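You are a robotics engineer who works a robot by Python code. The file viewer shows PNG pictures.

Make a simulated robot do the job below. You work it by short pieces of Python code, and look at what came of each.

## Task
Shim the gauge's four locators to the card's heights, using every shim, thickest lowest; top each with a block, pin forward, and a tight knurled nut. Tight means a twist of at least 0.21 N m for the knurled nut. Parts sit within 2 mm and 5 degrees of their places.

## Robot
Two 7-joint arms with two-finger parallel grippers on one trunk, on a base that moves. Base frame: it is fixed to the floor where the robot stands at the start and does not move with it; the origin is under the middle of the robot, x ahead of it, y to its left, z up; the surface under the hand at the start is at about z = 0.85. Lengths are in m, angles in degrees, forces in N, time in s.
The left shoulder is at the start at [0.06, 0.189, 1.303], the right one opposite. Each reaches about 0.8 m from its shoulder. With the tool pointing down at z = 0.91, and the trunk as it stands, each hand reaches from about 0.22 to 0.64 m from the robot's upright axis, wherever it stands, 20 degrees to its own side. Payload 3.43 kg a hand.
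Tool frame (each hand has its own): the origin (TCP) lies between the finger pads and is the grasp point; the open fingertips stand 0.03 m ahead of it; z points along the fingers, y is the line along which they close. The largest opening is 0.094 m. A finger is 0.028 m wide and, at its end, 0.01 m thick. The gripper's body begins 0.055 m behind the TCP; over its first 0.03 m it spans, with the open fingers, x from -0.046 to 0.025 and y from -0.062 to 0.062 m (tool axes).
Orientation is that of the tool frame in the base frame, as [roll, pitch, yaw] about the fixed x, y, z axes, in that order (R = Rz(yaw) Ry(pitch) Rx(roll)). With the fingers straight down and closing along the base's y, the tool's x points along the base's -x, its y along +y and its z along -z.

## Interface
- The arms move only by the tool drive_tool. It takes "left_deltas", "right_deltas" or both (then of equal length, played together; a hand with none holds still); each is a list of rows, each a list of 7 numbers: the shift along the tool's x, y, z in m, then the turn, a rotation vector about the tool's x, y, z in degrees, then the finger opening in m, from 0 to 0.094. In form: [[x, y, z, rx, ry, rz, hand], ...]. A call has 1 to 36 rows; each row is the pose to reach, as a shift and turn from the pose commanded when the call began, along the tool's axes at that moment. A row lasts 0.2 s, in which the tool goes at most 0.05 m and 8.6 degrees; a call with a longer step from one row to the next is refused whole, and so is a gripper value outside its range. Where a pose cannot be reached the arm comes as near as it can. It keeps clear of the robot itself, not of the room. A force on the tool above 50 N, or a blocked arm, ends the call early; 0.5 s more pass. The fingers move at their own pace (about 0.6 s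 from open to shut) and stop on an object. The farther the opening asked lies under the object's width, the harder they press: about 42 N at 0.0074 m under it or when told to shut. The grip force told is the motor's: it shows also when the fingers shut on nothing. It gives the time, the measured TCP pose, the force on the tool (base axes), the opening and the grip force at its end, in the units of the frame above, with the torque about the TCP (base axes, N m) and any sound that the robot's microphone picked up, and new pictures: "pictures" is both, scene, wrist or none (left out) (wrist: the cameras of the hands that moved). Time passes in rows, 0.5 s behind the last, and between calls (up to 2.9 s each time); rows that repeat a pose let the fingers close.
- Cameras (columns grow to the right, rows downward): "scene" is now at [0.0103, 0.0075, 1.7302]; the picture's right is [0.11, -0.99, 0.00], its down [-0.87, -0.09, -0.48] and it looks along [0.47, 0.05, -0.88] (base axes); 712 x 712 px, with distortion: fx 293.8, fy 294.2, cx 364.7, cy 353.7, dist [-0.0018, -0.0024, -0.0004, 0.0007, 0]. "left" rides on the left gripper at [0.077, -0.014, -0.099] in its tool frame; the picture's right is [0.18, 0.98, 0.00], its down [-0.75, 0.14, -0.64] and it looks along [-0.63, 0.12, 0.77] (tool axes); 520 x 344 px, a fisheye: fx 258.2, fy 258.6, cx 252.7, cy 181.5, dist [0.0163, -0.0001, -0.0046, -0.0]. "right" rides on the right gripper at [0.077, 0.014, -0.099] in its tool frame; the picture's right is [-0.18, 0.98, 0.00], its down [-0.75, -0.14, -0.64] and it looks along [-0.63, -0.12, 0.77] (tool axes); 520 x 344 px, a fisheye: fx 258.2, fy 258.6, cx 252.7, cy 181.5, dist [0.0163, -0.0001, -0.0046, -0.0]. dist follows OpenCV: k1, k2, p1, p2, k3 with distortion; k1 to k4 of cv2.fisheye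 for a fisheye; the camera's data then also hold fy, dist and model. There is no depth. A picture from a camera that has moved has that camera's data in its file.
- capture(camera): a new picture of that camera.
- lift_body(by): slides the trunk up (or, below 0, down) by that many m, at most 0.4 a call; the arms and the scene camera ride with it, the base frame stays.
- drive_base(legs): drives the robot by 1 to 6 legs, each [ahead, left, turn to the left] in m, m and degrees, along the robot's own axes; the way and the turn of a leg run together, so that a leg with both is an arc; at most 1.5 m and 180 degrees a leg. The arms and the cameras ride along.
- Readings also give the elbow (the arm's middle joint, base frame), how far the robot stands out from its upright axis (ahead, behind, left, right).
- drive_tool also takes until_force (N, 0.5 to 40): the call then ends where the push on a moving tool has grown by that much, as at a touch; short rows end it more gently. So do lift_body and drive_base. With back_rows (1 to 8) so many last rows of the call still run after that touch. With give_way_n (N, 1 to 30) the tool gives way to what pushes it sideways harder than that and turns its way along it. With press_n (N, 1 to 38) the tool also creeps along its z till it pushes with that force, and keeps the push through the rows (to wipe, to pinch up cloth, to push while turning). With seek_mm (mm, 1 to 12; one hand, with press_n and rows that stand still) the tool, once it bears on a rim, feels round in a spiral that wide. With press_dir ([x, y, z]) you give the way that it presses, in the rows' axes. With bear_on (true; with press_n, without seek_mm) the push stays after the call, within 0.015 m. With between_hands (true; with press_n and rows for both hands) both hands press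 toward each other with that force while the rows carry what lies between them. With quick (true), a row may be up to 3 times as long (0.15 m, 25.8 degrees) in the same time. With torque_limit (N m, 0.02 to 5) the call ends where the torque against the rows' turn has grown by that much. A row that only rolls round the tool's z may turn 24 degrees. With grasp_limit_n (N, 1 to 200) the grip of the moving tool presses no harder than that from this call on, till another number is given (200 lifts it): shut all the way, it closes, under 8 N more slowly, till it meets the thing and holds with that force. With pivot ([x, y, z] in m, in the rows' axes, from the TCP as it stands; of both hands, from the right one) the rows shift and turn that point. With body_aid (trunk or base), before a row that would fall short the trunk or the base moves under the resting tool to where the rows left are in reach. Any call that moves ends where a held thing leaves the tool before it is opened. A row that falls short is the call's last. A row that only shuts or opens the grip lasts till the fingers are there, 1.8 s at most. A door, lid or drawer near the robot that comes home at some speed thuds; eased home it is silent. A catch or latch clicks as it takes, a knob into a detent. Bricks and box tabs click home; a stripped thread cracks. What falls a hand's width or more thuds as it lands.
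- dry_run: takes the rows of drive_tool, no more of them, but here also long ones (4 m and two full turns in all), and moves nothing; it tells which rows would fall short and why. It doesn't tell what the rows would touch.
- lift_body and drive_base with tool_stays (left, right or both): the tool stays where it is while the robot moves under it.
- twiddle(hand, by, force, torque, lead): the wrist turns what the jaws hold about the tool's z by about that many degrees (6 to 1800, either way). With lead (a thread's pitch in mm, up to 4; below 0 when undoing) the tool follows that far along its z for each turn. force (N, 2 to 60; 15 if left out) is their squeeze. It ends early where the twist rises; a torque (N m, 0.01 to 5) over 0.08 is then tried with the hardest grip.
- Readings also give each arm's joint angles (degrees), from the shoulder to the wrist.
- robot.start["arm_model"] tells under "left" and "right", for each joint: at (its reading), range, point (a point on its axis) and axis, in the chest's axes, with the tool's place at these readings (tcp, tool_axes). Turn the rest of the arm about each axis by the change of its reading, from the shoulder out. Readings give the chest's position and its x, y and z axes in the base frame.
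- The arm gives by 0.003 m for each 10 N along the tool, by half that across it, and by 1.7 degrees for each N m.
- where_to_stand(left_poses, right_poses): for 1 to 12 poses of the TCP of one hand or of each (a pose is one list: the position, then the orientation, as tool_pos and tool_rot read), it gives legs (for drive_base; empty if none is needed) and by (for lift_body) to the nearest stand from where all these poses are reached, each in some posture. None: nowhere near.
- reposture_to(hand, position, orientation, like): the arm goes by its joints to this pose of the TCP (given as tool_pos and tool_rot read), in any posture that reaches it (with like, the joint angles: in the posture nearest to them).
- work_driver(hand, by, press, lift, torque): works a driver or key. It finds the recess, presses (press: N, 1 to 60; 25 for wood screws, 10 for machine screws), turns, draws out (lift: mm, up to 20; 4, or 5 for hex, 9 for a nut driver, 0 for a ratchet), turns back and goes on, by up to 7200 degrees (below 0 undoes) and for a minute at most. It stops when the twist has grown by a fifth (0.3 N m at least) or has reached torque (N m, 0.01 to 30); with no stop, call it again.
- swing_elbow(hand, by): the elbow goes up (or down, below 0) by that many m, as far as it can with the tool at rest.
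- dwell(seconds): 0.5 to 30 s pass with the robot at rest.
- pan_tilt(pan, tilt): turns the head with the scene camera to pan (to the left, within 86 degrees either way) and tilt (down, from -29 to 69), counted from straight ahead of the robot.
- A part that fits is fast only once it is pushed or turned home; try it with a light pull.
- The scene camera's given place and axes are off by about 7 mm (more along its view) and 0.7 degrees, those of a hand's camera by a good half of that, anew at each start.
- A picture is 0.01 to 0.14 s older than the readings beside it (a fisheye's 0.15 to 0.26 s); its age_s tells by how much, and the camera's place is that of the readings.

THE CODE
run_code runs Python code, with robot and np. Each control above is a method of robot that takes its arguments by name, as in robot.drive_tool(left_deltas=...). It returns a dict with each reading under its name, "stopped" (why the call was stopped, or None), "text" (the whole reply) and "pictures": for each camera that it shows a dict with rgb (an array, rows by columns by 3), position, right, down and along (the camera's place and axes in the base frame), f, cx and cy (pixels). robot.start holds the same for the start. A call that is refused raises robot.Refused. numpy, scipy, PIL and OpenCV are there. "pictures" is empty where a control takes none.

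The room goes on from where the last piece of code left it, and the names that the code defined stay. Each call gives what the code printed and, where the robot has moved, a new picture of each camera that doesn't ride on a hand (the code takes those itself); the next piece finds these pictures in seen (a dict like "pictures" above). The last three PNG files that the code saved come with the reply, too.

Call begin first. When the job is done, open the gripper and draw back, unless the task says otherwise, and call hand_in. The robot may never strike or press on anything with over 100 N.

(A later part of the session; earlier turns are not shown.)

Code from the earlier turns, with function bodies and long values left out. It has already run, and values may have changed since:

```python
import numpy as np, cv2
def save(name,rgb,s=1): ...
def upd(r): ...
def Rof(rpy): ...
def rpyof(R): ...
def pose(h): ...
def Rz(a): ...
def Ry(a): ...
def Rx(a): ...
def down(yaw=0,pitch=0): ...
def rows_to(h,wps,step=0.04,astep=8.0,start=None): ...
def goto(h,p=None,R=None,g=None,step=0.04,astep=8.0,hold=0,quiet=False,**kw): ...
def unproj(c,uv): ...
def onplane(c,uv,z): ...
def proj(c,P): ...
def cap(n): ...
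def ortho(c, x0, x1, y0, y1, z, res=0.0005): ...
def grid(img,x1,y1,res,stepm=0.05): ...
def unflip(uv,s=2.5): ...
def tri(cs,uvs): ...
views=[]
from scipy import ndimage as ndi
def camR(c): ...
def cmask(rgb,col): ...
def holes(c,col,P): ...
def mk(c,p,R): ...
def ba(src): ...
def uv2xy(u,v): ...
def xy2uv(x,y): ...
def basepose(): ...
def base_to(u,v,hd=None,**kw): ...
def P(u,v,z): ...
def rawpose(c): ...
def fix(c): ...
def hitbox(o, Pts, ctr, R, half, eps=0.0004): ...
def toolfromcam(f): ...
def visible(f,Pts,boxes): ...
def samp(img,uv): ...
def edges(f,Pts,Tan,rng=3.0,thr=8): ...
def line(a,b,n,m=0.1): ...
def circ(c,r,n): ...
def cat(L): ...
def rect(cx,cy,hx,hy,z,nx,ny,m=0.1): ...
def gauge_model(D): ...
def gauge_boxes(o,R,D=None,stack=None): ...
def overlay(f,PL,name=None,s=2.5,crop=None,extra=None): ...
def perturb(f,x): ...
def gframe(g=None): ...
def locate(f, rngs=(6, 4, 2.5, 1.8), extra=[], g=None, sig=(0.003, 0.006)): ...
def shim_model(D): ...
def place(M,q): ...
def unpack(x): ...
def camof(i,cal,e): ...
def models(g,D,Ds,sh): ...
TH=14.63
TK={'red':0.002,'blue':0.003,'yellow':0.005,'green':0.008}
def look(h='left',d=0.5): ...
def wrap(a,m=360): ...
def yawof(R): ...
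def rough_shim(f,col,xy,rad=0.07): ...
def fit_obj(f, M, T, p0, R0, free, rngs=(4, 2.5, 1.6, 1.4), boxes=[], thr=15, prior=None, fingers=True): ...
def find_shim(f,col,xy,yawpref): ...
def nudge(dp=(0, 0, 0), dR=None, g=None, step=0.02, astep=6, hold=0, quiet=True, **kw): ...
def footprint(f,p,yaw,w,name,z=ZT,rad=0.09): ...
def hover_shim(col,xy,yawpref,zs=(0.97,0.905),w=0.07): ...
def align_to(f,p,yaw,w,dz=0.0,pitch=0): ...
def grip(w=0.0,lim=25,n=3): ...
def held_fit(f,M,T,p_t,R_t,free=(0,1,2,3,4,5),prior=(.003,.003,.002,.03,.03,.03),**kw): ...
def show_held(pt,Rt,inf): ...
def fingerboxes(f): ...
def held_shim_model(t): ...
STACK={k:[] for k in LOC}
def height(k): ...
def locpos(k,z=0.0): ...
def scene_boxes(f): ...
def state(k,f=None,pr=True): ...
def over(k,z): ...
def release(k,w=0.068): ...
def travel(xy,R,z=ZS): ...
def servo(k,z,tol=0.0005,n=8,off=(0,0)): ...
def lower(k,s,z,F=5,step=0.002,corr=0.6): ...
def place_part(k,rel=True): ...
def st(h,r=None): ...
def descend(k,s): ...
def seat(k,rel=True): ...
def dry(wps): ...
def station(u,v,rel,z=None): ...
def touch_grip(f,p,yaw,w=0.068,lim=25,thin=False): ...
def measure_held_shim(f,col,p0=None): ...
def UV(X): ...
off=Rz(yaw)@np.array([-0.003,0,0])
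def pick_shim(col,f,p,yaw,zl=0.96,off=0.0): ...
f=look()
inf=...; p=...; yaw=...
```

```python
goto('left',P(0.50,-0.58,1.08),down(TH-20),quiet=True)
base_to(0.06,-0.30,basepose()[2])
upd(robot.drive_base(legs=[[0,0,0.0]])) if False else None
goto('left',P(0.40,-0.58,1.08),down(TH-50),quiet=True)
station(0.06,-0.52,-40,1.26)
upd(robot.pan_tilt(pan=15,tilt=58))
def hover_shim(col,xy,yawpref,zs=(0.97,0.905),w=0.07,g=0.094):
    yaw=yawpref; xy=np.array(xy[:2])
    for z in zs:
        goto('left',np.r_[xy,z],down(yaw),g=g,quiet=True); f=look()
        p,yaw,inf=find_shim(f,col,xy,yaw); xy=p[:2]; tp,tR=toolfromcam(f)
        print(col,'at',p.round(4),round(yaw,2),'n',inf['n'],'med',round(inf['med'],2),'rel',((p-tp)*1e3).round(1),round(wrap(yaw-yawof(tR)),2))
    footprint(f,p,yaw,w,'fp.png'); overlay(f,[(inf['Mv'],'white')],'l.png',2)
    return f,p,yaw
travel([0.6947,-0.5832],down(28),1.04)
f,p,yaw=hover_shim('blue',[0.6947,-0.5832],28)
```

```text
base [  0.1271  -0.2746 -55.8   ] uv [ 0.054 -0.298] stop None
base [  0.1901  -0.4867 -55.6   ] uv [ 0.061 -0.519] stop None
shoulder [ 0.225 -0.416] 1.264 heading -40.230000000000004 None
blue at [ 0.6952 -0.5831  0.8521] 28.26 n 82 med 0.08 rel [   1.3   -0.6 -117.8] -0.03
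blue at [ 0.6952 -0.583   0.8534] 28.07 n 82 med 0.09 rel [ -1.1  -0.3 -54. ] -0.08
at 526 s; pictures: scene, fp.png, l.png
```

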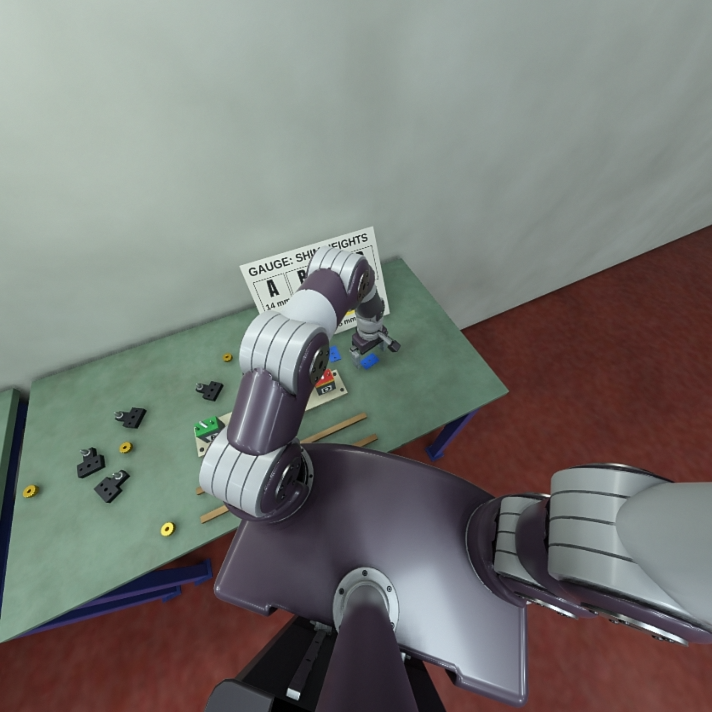

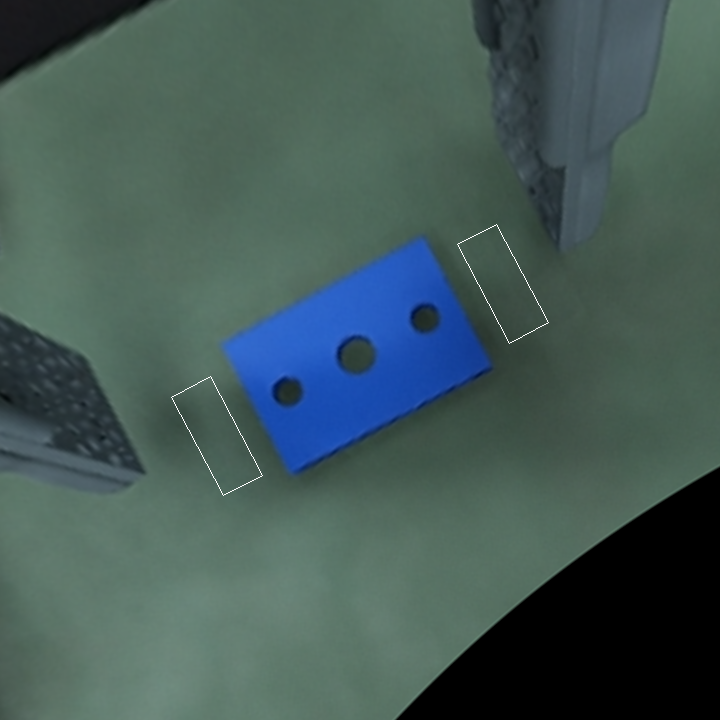

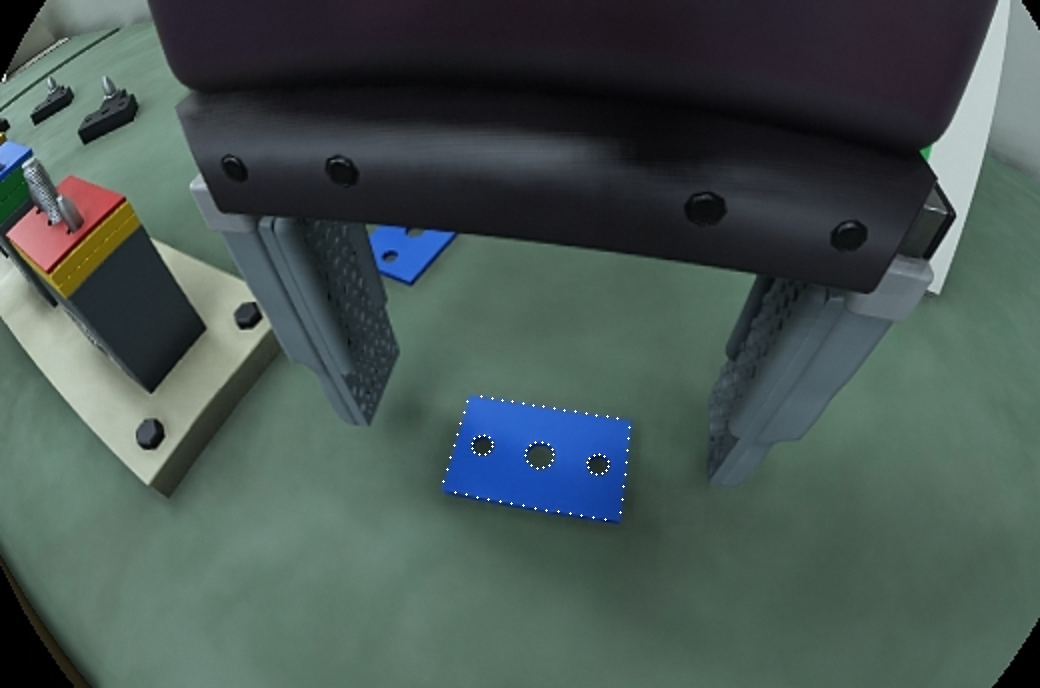

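```python
pick_shim('blue',f,p,yaw,zl=0.96)
s=place_part('A'); print(STACK)
travel(P(0.55,-0.55,0),down(-40),1.04)
travel([0.7455,-0.4696],down(-78),1.04)
f,p,yaw=hover_shim('blue',[0.7455,-0.4696],-78,g=0.078)
st('left')
```

```text
left t=529.1 [0.6954, -0.5826, 0.8799] [179.8, 0.3, -151.9] F [0.2, 0.0, 0.0] T [-0.04, -0.02, -0.01] w 0.0681 gf 0.1 stop stopped in row 7 (left hand): the force on the tool changed by as much as was asked; the c []
Fz -0.25
Fz 1.6
left t=532.0 [0.6953, -0.5824, 0.8797] [179.9, 0.2, -152.3] F [-1.2, -0.4, 2.0] T [-0.05, -0.05, -0.04] w 0.0554 gf 24.6 stop  []
left t=535.2 [0.6953, -0.5822, 0.9623] [179.9, 0.0, -152.2] F [-0.5, 0.1, -0.7] T [-0.02, -0.03, 0.0] w 0.0554 gf 24.2 stop  []
free pitch 0.3 in hand [-1.06  0.45 27.94] [-0.05  0.    0.76] n 80 med 0.16
free pitch 0.3 in hand [-1.28  0.4  28.08] [-0.06  0.    0.58] n 82 med 0.21
A off mm [-1.37  0.57 59.41] rot [ 0.17 -0.31 -0.52] n 120 med 0.13 corr [ 0.6  0.5 -0.3] [ 0.01 -0.05 -0.04]
A off mm [ 0.43 -0.45 39.13] rot [ 0.13 -0.25  0.01] n 115 med 0.15 corr [-0.3  0.7 -0.8] [ 0.01 -0.05 -0.08]
A off mm [ 0.43  0.09 40.47] rot [ 0.13 -0.32  0.03] n 116 med 0.14 corr [ 0.3  0.3 -0.4] [ 0.01 -0.06 -0.02]
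A off mm [-0.42 -0.66 26.56] rot [ 0.19 -0.5  -0.  ] n 110 med 0.15 corr [ 0.5  0.1 -0.5] [-0.03 -0.12 -0.01]
   F [2.31, 0.59, -0.95]
A off mm [-0.03 -0.42 16.48] rot [ 0.31 -0.48  0.02] n 106 med 0.15 corr [-0.7  0.3  0.1] [-0.01 -0.06 -0.02]
   F [0.27, 3.1, 0.95]
left t=550.9 [0.5365, -0.1129, 0.9571] [179.7, 0.3, -165.9] F [0.7, 2.2, -0.9] T [0.03, -0.02, -0.01] w 0.0551 gf 24.2 stop stopped in row 7 (left hand): the force on the tool changed by as much as was asked; the c []
A off mm [-0.04 -0.39  7.28] rot [ 0.17 -0.35  0.  ] n 105 med 0.14 corr [-0.5  0.6 -0.2] [-0.   -0.07 -0.03]
   F [0.64, 1.64, -0.65]
left t=554.6 [0.5357, -0.1136, 1.0295] [179.7, 0.3, -165.9] F [-0.1, -0.2, 0.7] T [0.04, -0.01, -0.01] w 0.068 gf 0.1 stop  []
{'A': ['green', 'blue'], 'B': ['yellow', 'red', 'red'], 'C': ['green', 'green', 'blue'], 'D': ['yellow', 'yellow', 'red']}
blue at [ 0.7442 -0.4707  0.8529] -78.19 n 82 med 0.08 rel [  -1.2   -1.5 -116.5] -0.3
blue at [ 0.7446 -0.4707  0.8525] -78.18 n 82 med 0.09 rel [ -0.9  -0.4 -51.8] -0.35
left t=562.9 [0.7453, -0.4701, 0.9045] [179.8, 0.2, 102.2] F [0.4, 1.2, -0.2] T [-0.01, 0.02, 0.03] w 0.078 gf 0.0 stop  []
at 563 s; pictures: scene, seat.png, fp.png, l.png
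```

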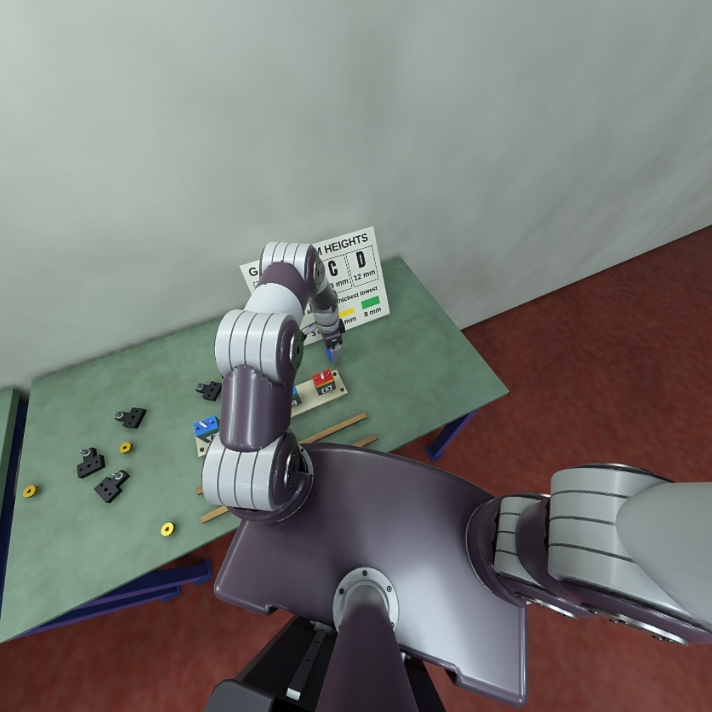

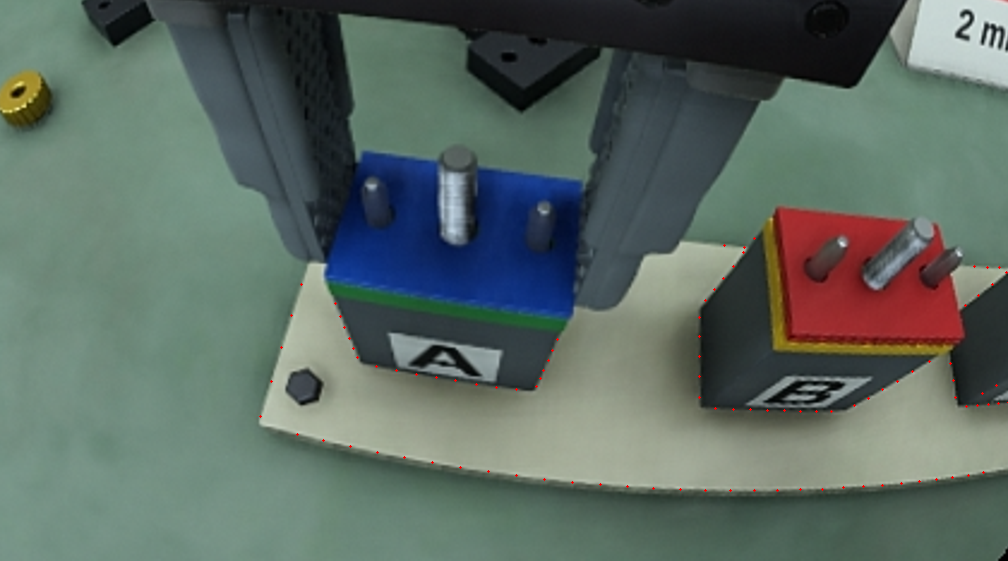

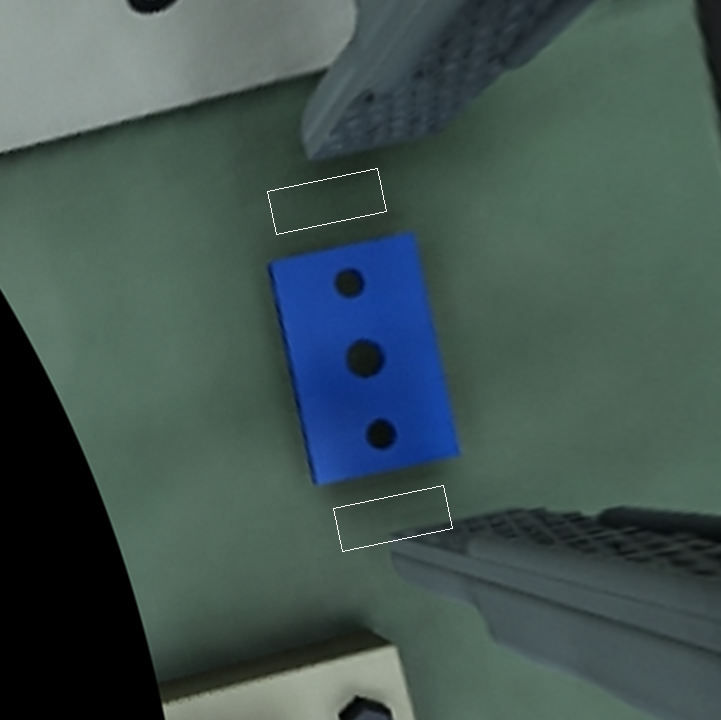

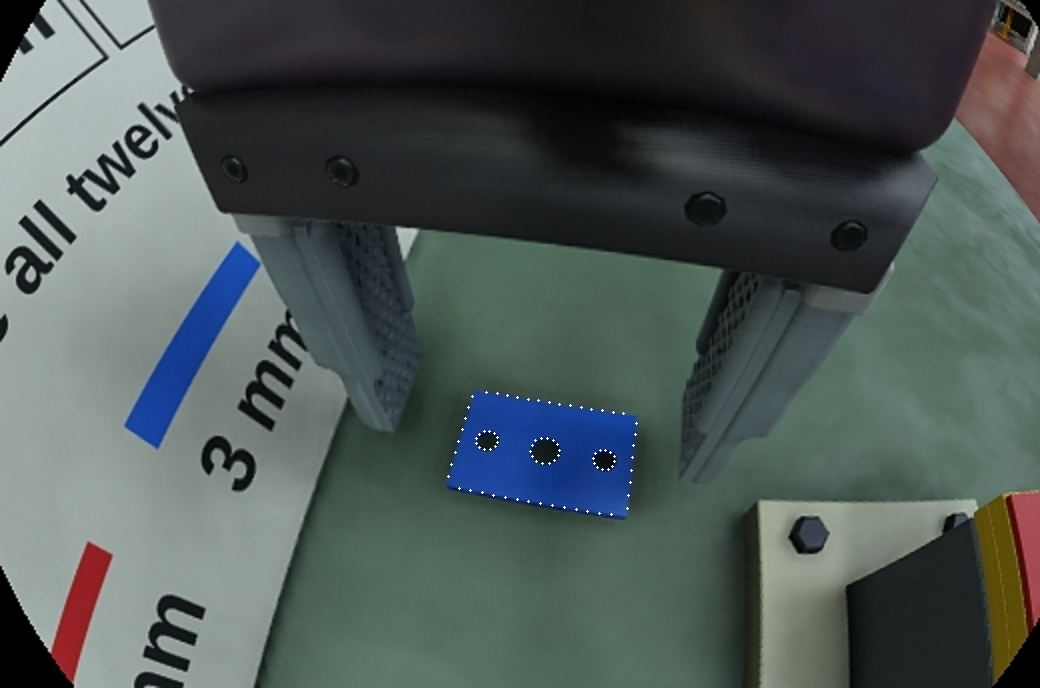

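```python
pick_shim('blue',f,p,yaw,zl=0.96)
nudge([0,0,0.08],step=0.03)
travel(P(0.55,-0.50,0),down(-30),1.04)
s=place_part('A'); print(STACK)
bxy=uv2xy(0.6338,-0.2548)
travel(bxy,down(68),1.03)
bv=[]
for z,yw,pt,d in [(1.0,68,0,0),(0.945,68,0,0),(0.96,20,0,0.01),(0.96,-30,0,0.0)]:
    goto('left',np.r_[bxy+uv2xy(d,0),z],down(yw,pt),g=0.094,quiet=True); bv.append(look())
overlay(bv[1],[],'k0.png',4,(110,100,430,320));overlay(bv[3],[],'k1.png',4,(110,100,430,320))
```

```text
left t=566.1 [0.7449, -0.4724, 0.8804] [-179.8, 0.2, 101.7] F [-0.5, 0.6, -0.4] T [0.02, 0.02, 0.0] w 0.068 gf 0.0 stop stopped in row 10 (left hand): the force on the tool changed by as much as was asked; the  []
Fz 0.26
Fz 1.49
left t=569.1 [0.7449, -0.4723, 0.8803] [180.0, 0.0, 101.6] F [0.1, 1.1, 2.1] T [-0.02, -0.02, 0.01] w 0.0549 gf 24.7 stop  []
left t=571.7 [0.7452, -0.4709, 0.9608] [-179.8, -0.2, 101.6] F [0.0, -0.5, -1.0] T [0.01, -0.01, 0.04] w 0.0549 gf 24.5 stop  []
free pitch 0.4 in hand [ 0.84  0.31 27.9 ] [ 0.01 -0.   -0.26] n 80 med 0.21
free pitch 0.2 in hand [ 0.93  0.32 27.82] [ 0.   -0.   -0.18] n 76 med 0.23
A off mm [ 0.62  0.54 58.28] rot [0.03 0.09 0.01] n 120 med 0.15 corr [-0.1  0.2  0.2] [ 0.01 -0.07 -0.01]
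A off mm [-1.61  0.63 38.96] rot [0.03 0.02 0.02] n 115 med 0.15 corr [-0.2  0.3 -0.2] [-0.01 -0.09 -0.12]
A off mm [ 0.94  0.41 39.35] rot [0.02 0.06 0.03] n 110 med 0.14 corr [0.3 0.1 0.3] [-0.01 -0.04 -0.04]
A off mm [ 0.63 -0.01 39.62] rot [-0.    0.05  0.03] n 110 med 0.13 corr [ 0.2 -0.  -0.3] [-0.02 -0.06 -0.04]
A off mm [-0.63 -0.02 39.89] rot [0.03 0.01 0.03] n 114 med 0.16 corr [ 0.   0.6 -0.6] [-0.   -0.1  -0.06]
A off mm [-0.27 -0.27 27.23] rot [ 0.04 -0.02  0.03] n 110 med 0.16 corr [ 0.1  0.9 -0.1] [-0.   -0.09 -0.16]
   F [0.05, 0.23, -0.49]
A off mm [-0.3   0.23 17.5 ] rot [ 0.02 -0.06  0.03] n 107 med 0.16 corr [-0.7 -0.1 -0.5] [-0.01 -0.2  -0.04]
   F [0.1, -0.2, -0.41]
left t=590.9 [0.538, -0.111, 0.962] [180.0, -0.1, -165.1] F [0.6, -0.6, -0.4] T [-0.02, -0.03, 0.0] w 0.0549 gf 24.8 stop stopped in row 6 (left hand): the force on the tool changed by as much as was asked; the c []
A off mm [ 0.15  0.6  10.47] rot [ 0.   -0.02  0.02] n 104 med 0.16 corr [-0.4  0.2 -1. ] [ 0.   -0.1  -0.03]
   F [0.06, -0.47, 0.15]
left t=594.5 [0.5378, -0.1124, 1.0272] [180.0, -0.1, -165.1] F [0.2, 0.1, -0.3] T [0.03, 0.01, 0.0] w 0.0677 gf 0.0 stop  []
{'A': ['green', 'blue', 'blue'], 'B': ['yellow', 'red', 'red'], 'C': ['green', 'green', 'blue'], 'D': ['yellow', 'yellow', 'red']}
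at 604 s; pictures: scene, seat.png, k0.png, k1.png
```

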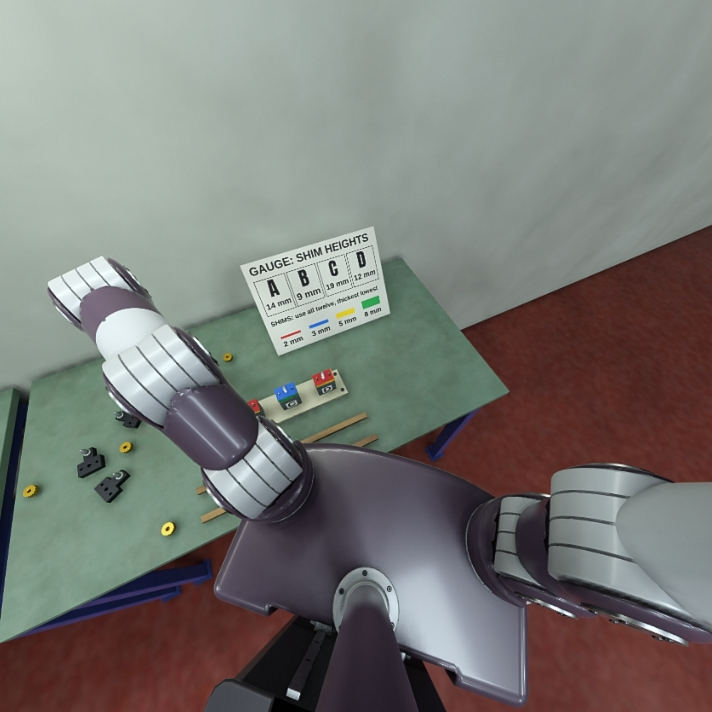

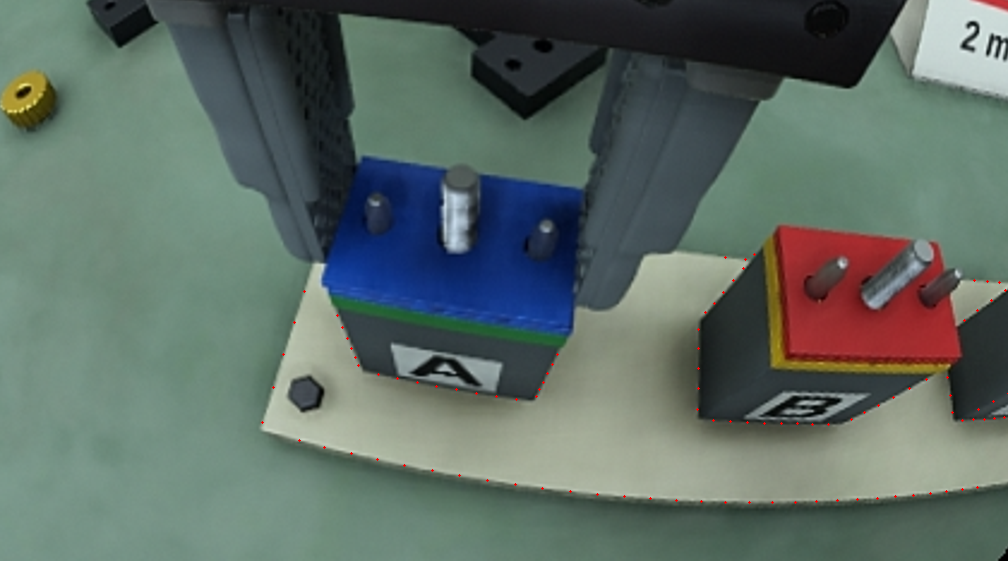

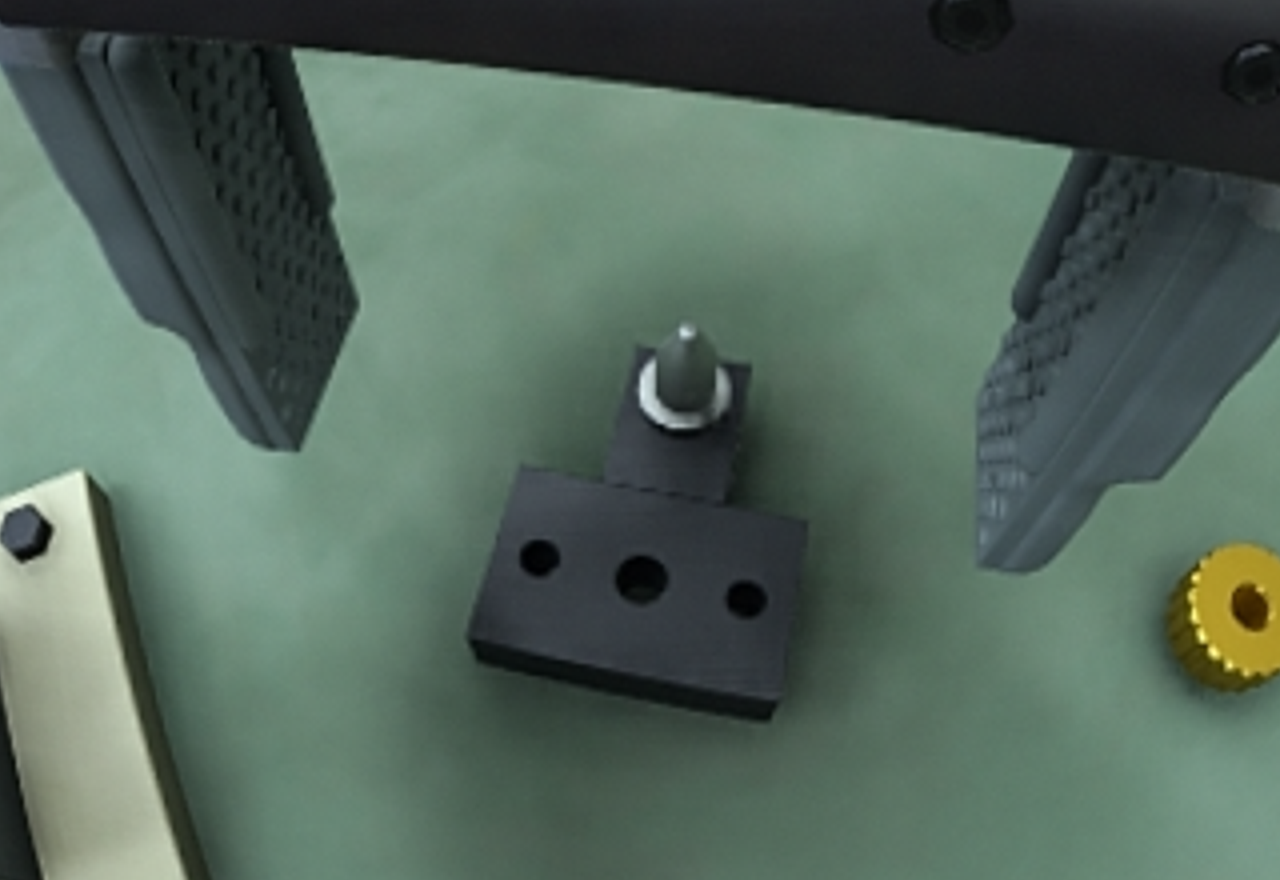

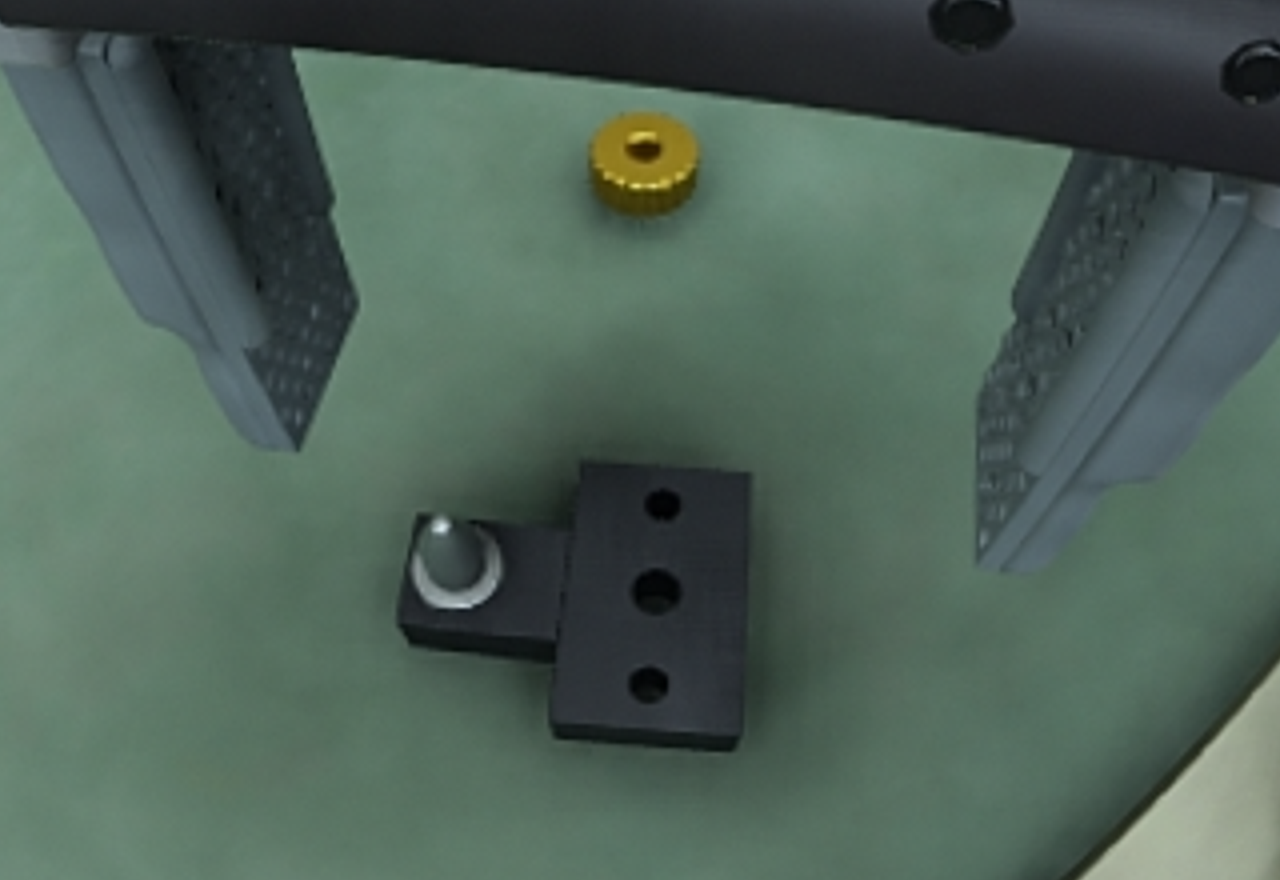

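```python
goto('left',P(0.62,-0.30,1.04),down(-30),quiet=True)
goto('left',P(0.58,-0.36,1.03),down(-110),quiet=True)
r=goto('left',P(0.56,-0.37,1.03),down(-140,-10)); f=look(); overlay(f,[],'k0.png',2)
goto('left',P(0.58,-0.36,1.04),down(-60),quiet=True)
goto('left',P(0.42,-0.40,1.02),down(TH,-15),quiet=True); f=look(); overlay(f,[],'k1.png',2)
goto('left',P(0.46,-0.50,1.06),down(TH),quiet=True)
r=upd(robot.pan_tilt(pan=85,tilt=25)); a=r['pictures']['scene']['rgb']
r=upd(robot.pan_tilt(pan=-70,tilt=15)); b=r['pictures']['scene']['rgb']
save('k2.png',np.hstack([a,b]))
r=upd(robot.pan_tilt(pan=35,tilt=58))
```

```text
left t=608.5 [0.6365, -0.2174, 1.0297] [179.9, 10.2, 40.1] F [0.6, 0.4, -0.5] T [0.02, -0.01, -0.01] w 0.0941 gf 0.0 stop  []
at 624 s; pictures: scene, k0.png, k1.png, k2.png
```

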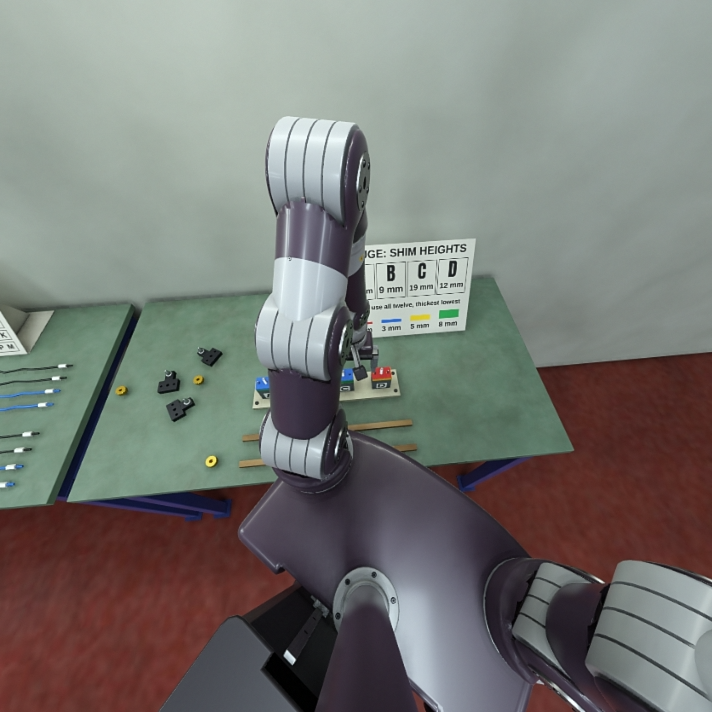

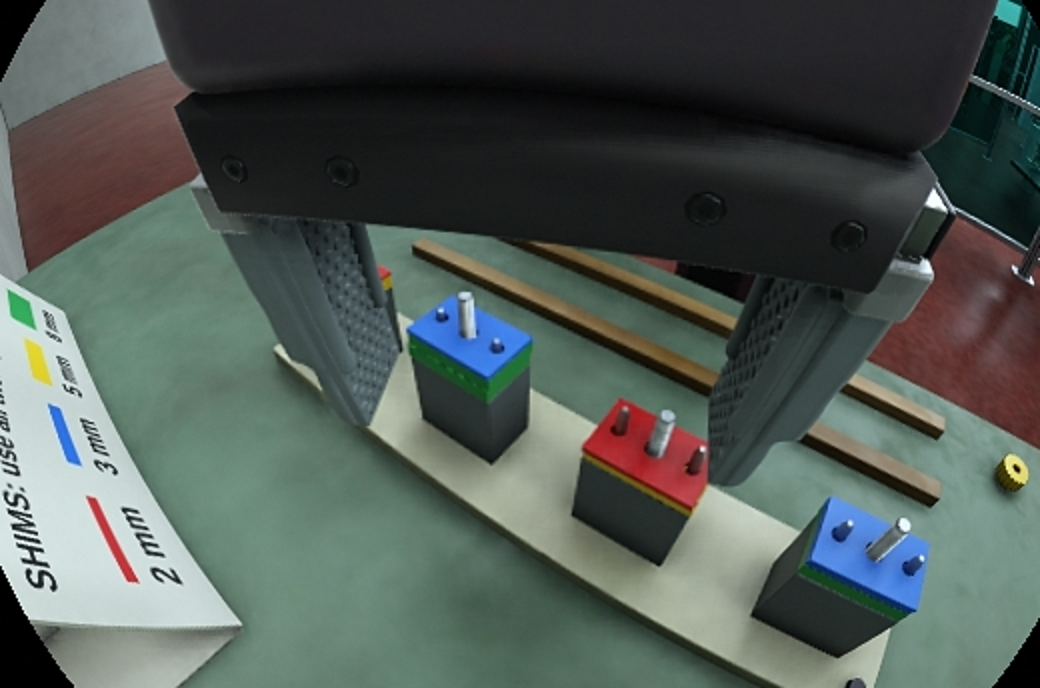

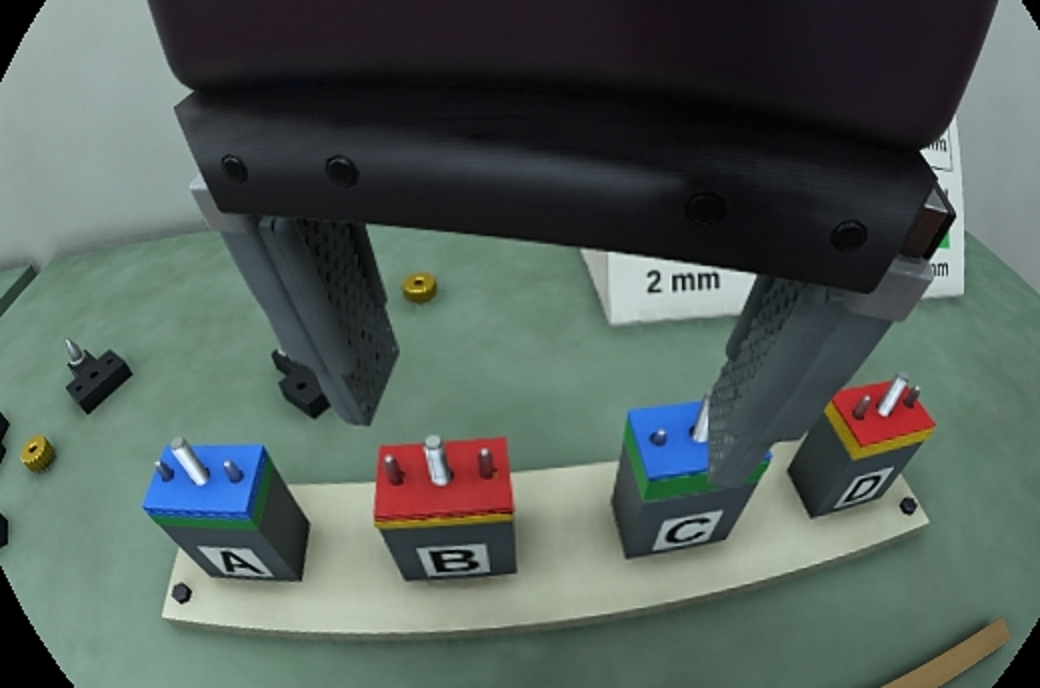

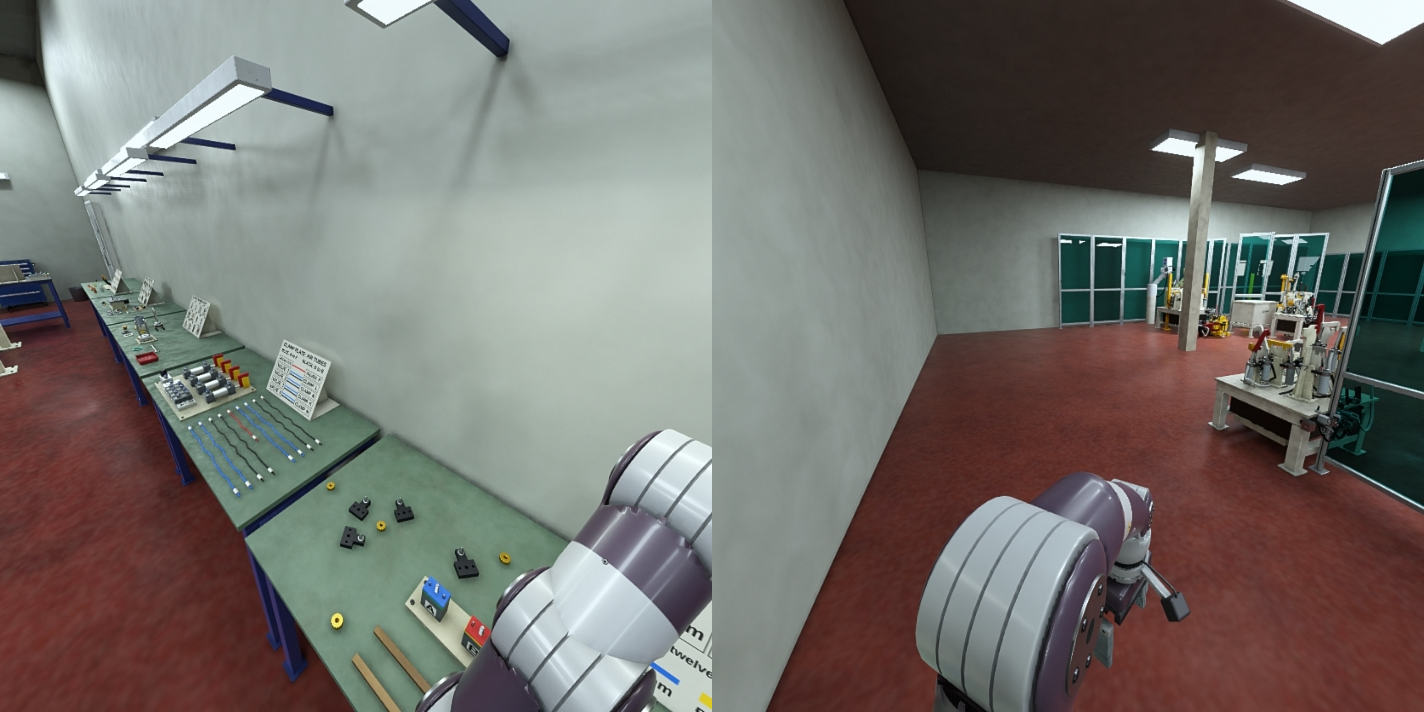

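```python
def rectify(f,p,yaw,hx=0.0175,hy=0.0275,res=0.0004):
    X,Y=np.meshgrid(np.arange(hx,-hx-1e-9,-res),np.arange(hy,-hy-1e-9,-res),indexing='ij')
    Pw=p+np.stack([X.ravel(),Y.ravel(),0*X.ravel()],1)@Rz(yaw).T
    uv=proj(f,Pw).astype(np.float32).reshape(*X.shape,2)
    return cv2.remap(f['rgb'].astype(np.float32),uv[...,0],uv[...,1],cv2.INTER_CUBIC),visible(f,Pw,[]).reshape(X.shape),X,Y
tex=[]
for col,xy,yw in(('green',(0.4255,-0.0242),-17),('yellow',(0.3568,0.0795),73.5),('yellow',(0.5394,0.0315),-34.4)):
    acc=[]
    for c in views:
        f=fix(c)
        try: p,yaw,inf=find_shim(f,col,xy,yw)
        except Exception: continue
        if inf['n']<65 or np.linalg.norm(f['position']-p)>0.27: continue
        I,v,X,Y=rectify(f,p,yaw); m=v&(np.abs(X)<0.0158)&(np.abs(Y)<0.0258)&(np.hypot(X,Y)>0.0068)&(np.hypot(X,np.abs(Y)-0.019)>0.0058)
        L=np.log(I@[.3,.59,.11]+1); w=m.astype(float); Lb=ndi.gaussian_filter(L*w,7)/(ndi.gaussian_filter(w,7)+1e-9)
        acc.append(np.where(m,L-Lb,np.nan))
    A=np.array(acc); a,b=np.nanmean(A[::2],0),np.nanmean(A[1::2],0); k=~np.isnan(a+b)
    print(col,len(acc),'split-half corr',np.corrcoef(a[k],b[k])[0,1].round(2)); tex.append(np.nanmean(A,0))
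for i in range(3):
    for j in range(i,3):
        out=[]
        for t in(tex[j],tex[j][::-1,::-1]):
            k=~np.isnan(tex[i]+t); out.append(np.corrcoef(tex[i][k],t[k])[0,1].round(2))
        print(i,j,out)
save('t.png',np.clip(128+np.nan_to_num(np.hstack(tex))*5000,0,255).astype(np.uint8),2.5)
```

```text
code52:16: RuntimeWarning: invalid value encountered in log
  L=np.log(I@[.3,.59,.11]+1); w=m.astype(float); Lb=ndi.gaussian_filter(L*w,7)/(ndi.gaussian_filter(w,7)+1e-9)
code52:18: RuntimeWarning: Mean of empty slice
  A=np.array(acc); a,b=np.nanmean(A[::2],0),np.nanmean(A[1::2],0); k=~np.isnan(a+b)
green 9 split-half corr 0.2
code52:19: RuntimeWarning: Mean of empty slice
  print(col,len(acc),'split-half corr',np.corrcoef(a[k],b[k])[0,1].round(2)); tex.append(np.nanmean(A,0))
yellow 8 split-half corr 0.03
yellow 5 split-half corr 0.43
0 0 [np.float64(1.0), np.float64(-0.02)]
0 1 [np.float64(0.11), np.float64(0.12)]
0 2 [np.float64(0.34), np.float64(0.08)]
1 1 [np.float64(1.0), np.float64(0.09)]
1 2 [np.float64(0.26), np.float64(0.17)]
2 2 [np.float64(1.0), np.float64(0.3)]
at 624 s; pictures: t.png
```

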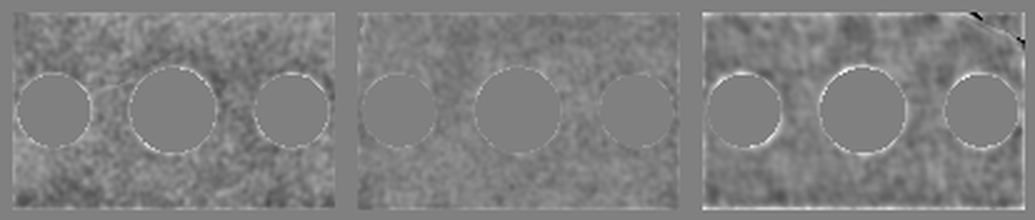

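```python
b=basepose(); Rb=Rz(b[2]); pb=np.r_[b[:2],0]
goto('left',pb+Rb@[0.33,0.2,1.18],Rb@down(0),quiet=True)
base_to(-0.25,-0.52,basepose()[2])
upd(robot.drive_base(legs=[[0,0,float(TH+90-basepose()[2])]]))
r=upd(robot.pan_tilt(pan=-10,tilt=30)); print(r['stands out'],xy2uv(*basepose()[:2]))
```

```text
base [ -0.1133  -0.5683 -25.4   ] uv [-0.253 -0.521] stop None
[0.339, 0.259, 0.33, 0.521] [-0.25070414 -0.52014271]
at 635 s; pictures: scene
```

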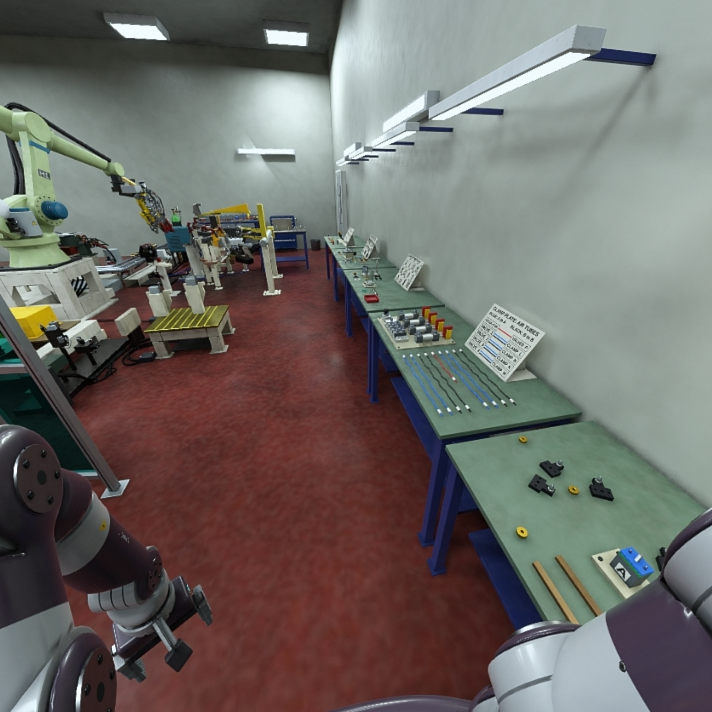

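```python
b=basepose(); Rb=Rz(b[2]); pb=np.r_[b[:2],0]
goto('right',pb+Rb@[0.33,-0.2,1.2],Rb@down(0),quiet=True)
ims=[]
def along(v,u=-0.2):
    while True:
        u0,v0=xy2uv(*basepose()[:2]); dv=np.clip(v-v0,-1.4,1.4)
        r=base_to(u,v0+dv,TH+90)
        if r is None or r['stopped'] or abs(dv)<1.39: return r
for v in (2.35,3.75,5.1):
    r=along(v)
    if r['stopped']: break
    r=upd(robot.pan_tilt(pan=-85,tilt=45)); ims.append(r['pictures']['scene'])
    save('k%d.png'%(len(ims)-1),ims[-1]['rgb'][190:480,110:610],2.6)
    if v<5:
        r=upd(robot.pan_tilt(pan=0,tilt=35)); 
        if v>3: break
```

```text
base [ -0.4223   0.7864 105.6   ] uv [-0.21   0.868] stop None
base [ -0.7805   2.149  106.3   ] uv [-0.212  2.276] stop None
base [ -0.7821   2.2232 104.4   ] uv [-0.195  2.349] stop None
base [ -1.1473   3.5633 104.4   ] uv [-0.21   3.738] stop None
base [ -1.1361   3.5799 104.8   ] uv [-0.195  3.751] stop None
at 671 s; pictures: scene, k0.png, k1.png
```

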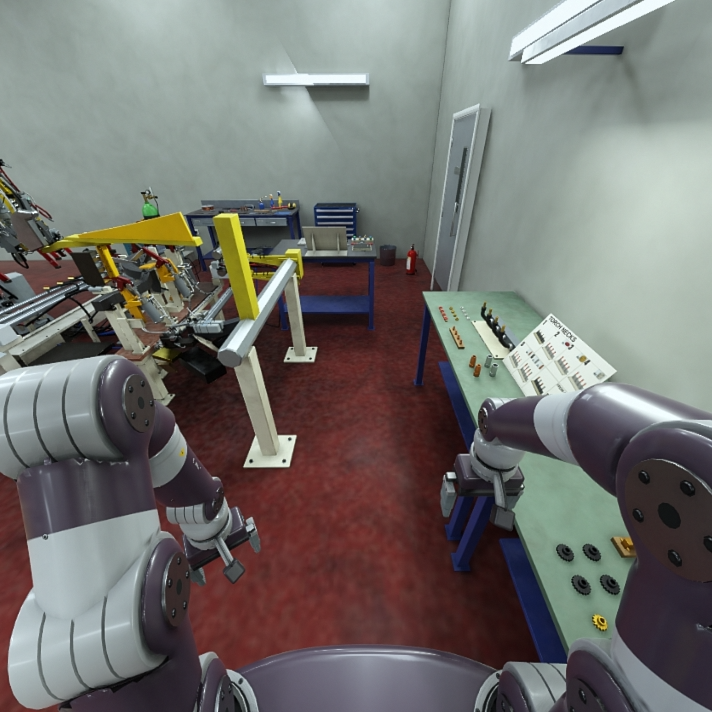

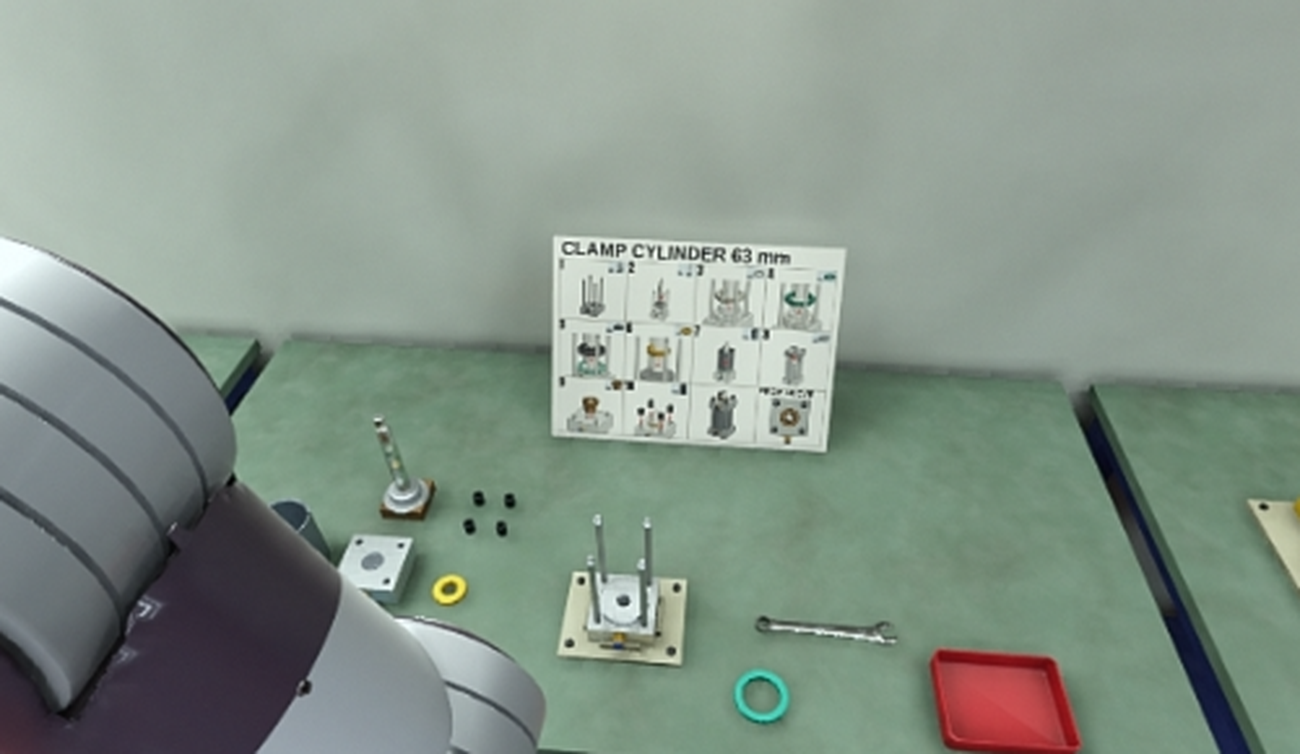

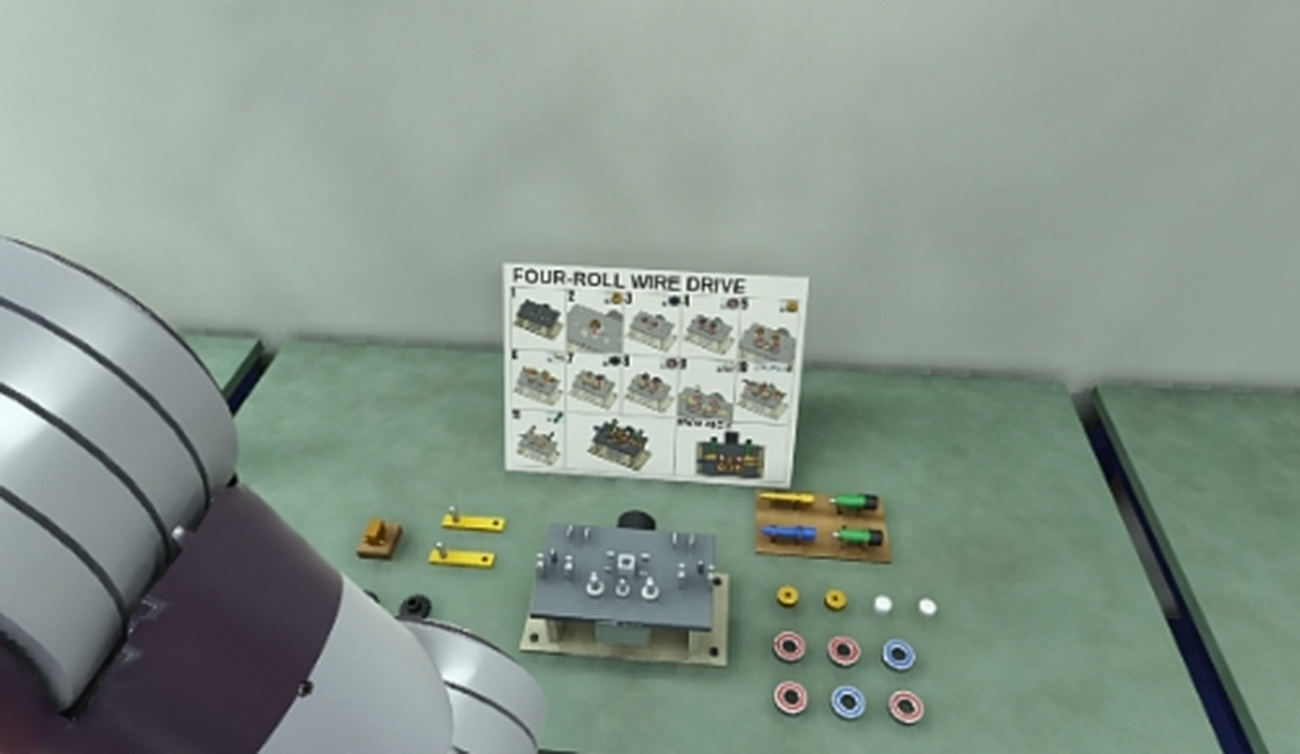

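```python
along(2.5,-0.2)
upd(robot.drive_base(legs=[[0,0,-90.0]]))
b=basepose(); Rb=Rz(b[2]); pb=np.r_[b[:2],0]
goto('left',pb+Rb@[0.25,0.42,1.2],Rb@down(0),quiet=True); goto('right',pb+Rb@[0.12,-0.45,1.26],Rb@down(-30),quiet=True)
base_to(0.0,2.5,TH)
r=upd(robot.pan_tilt(pan=0,tilt=48)); c=r['pictures']['scene']; save('k0.png',c['rgb'][230:480,200:560],3.6)
```

```text
base [ -0.8247   2.377  105.1   ] uv [-0.198  2.508] stop None
base [-0.6245  2.4155 14.5   ] uv [0.006 2.495] stop None
at 688 s; pictures: scene, k0.png
```

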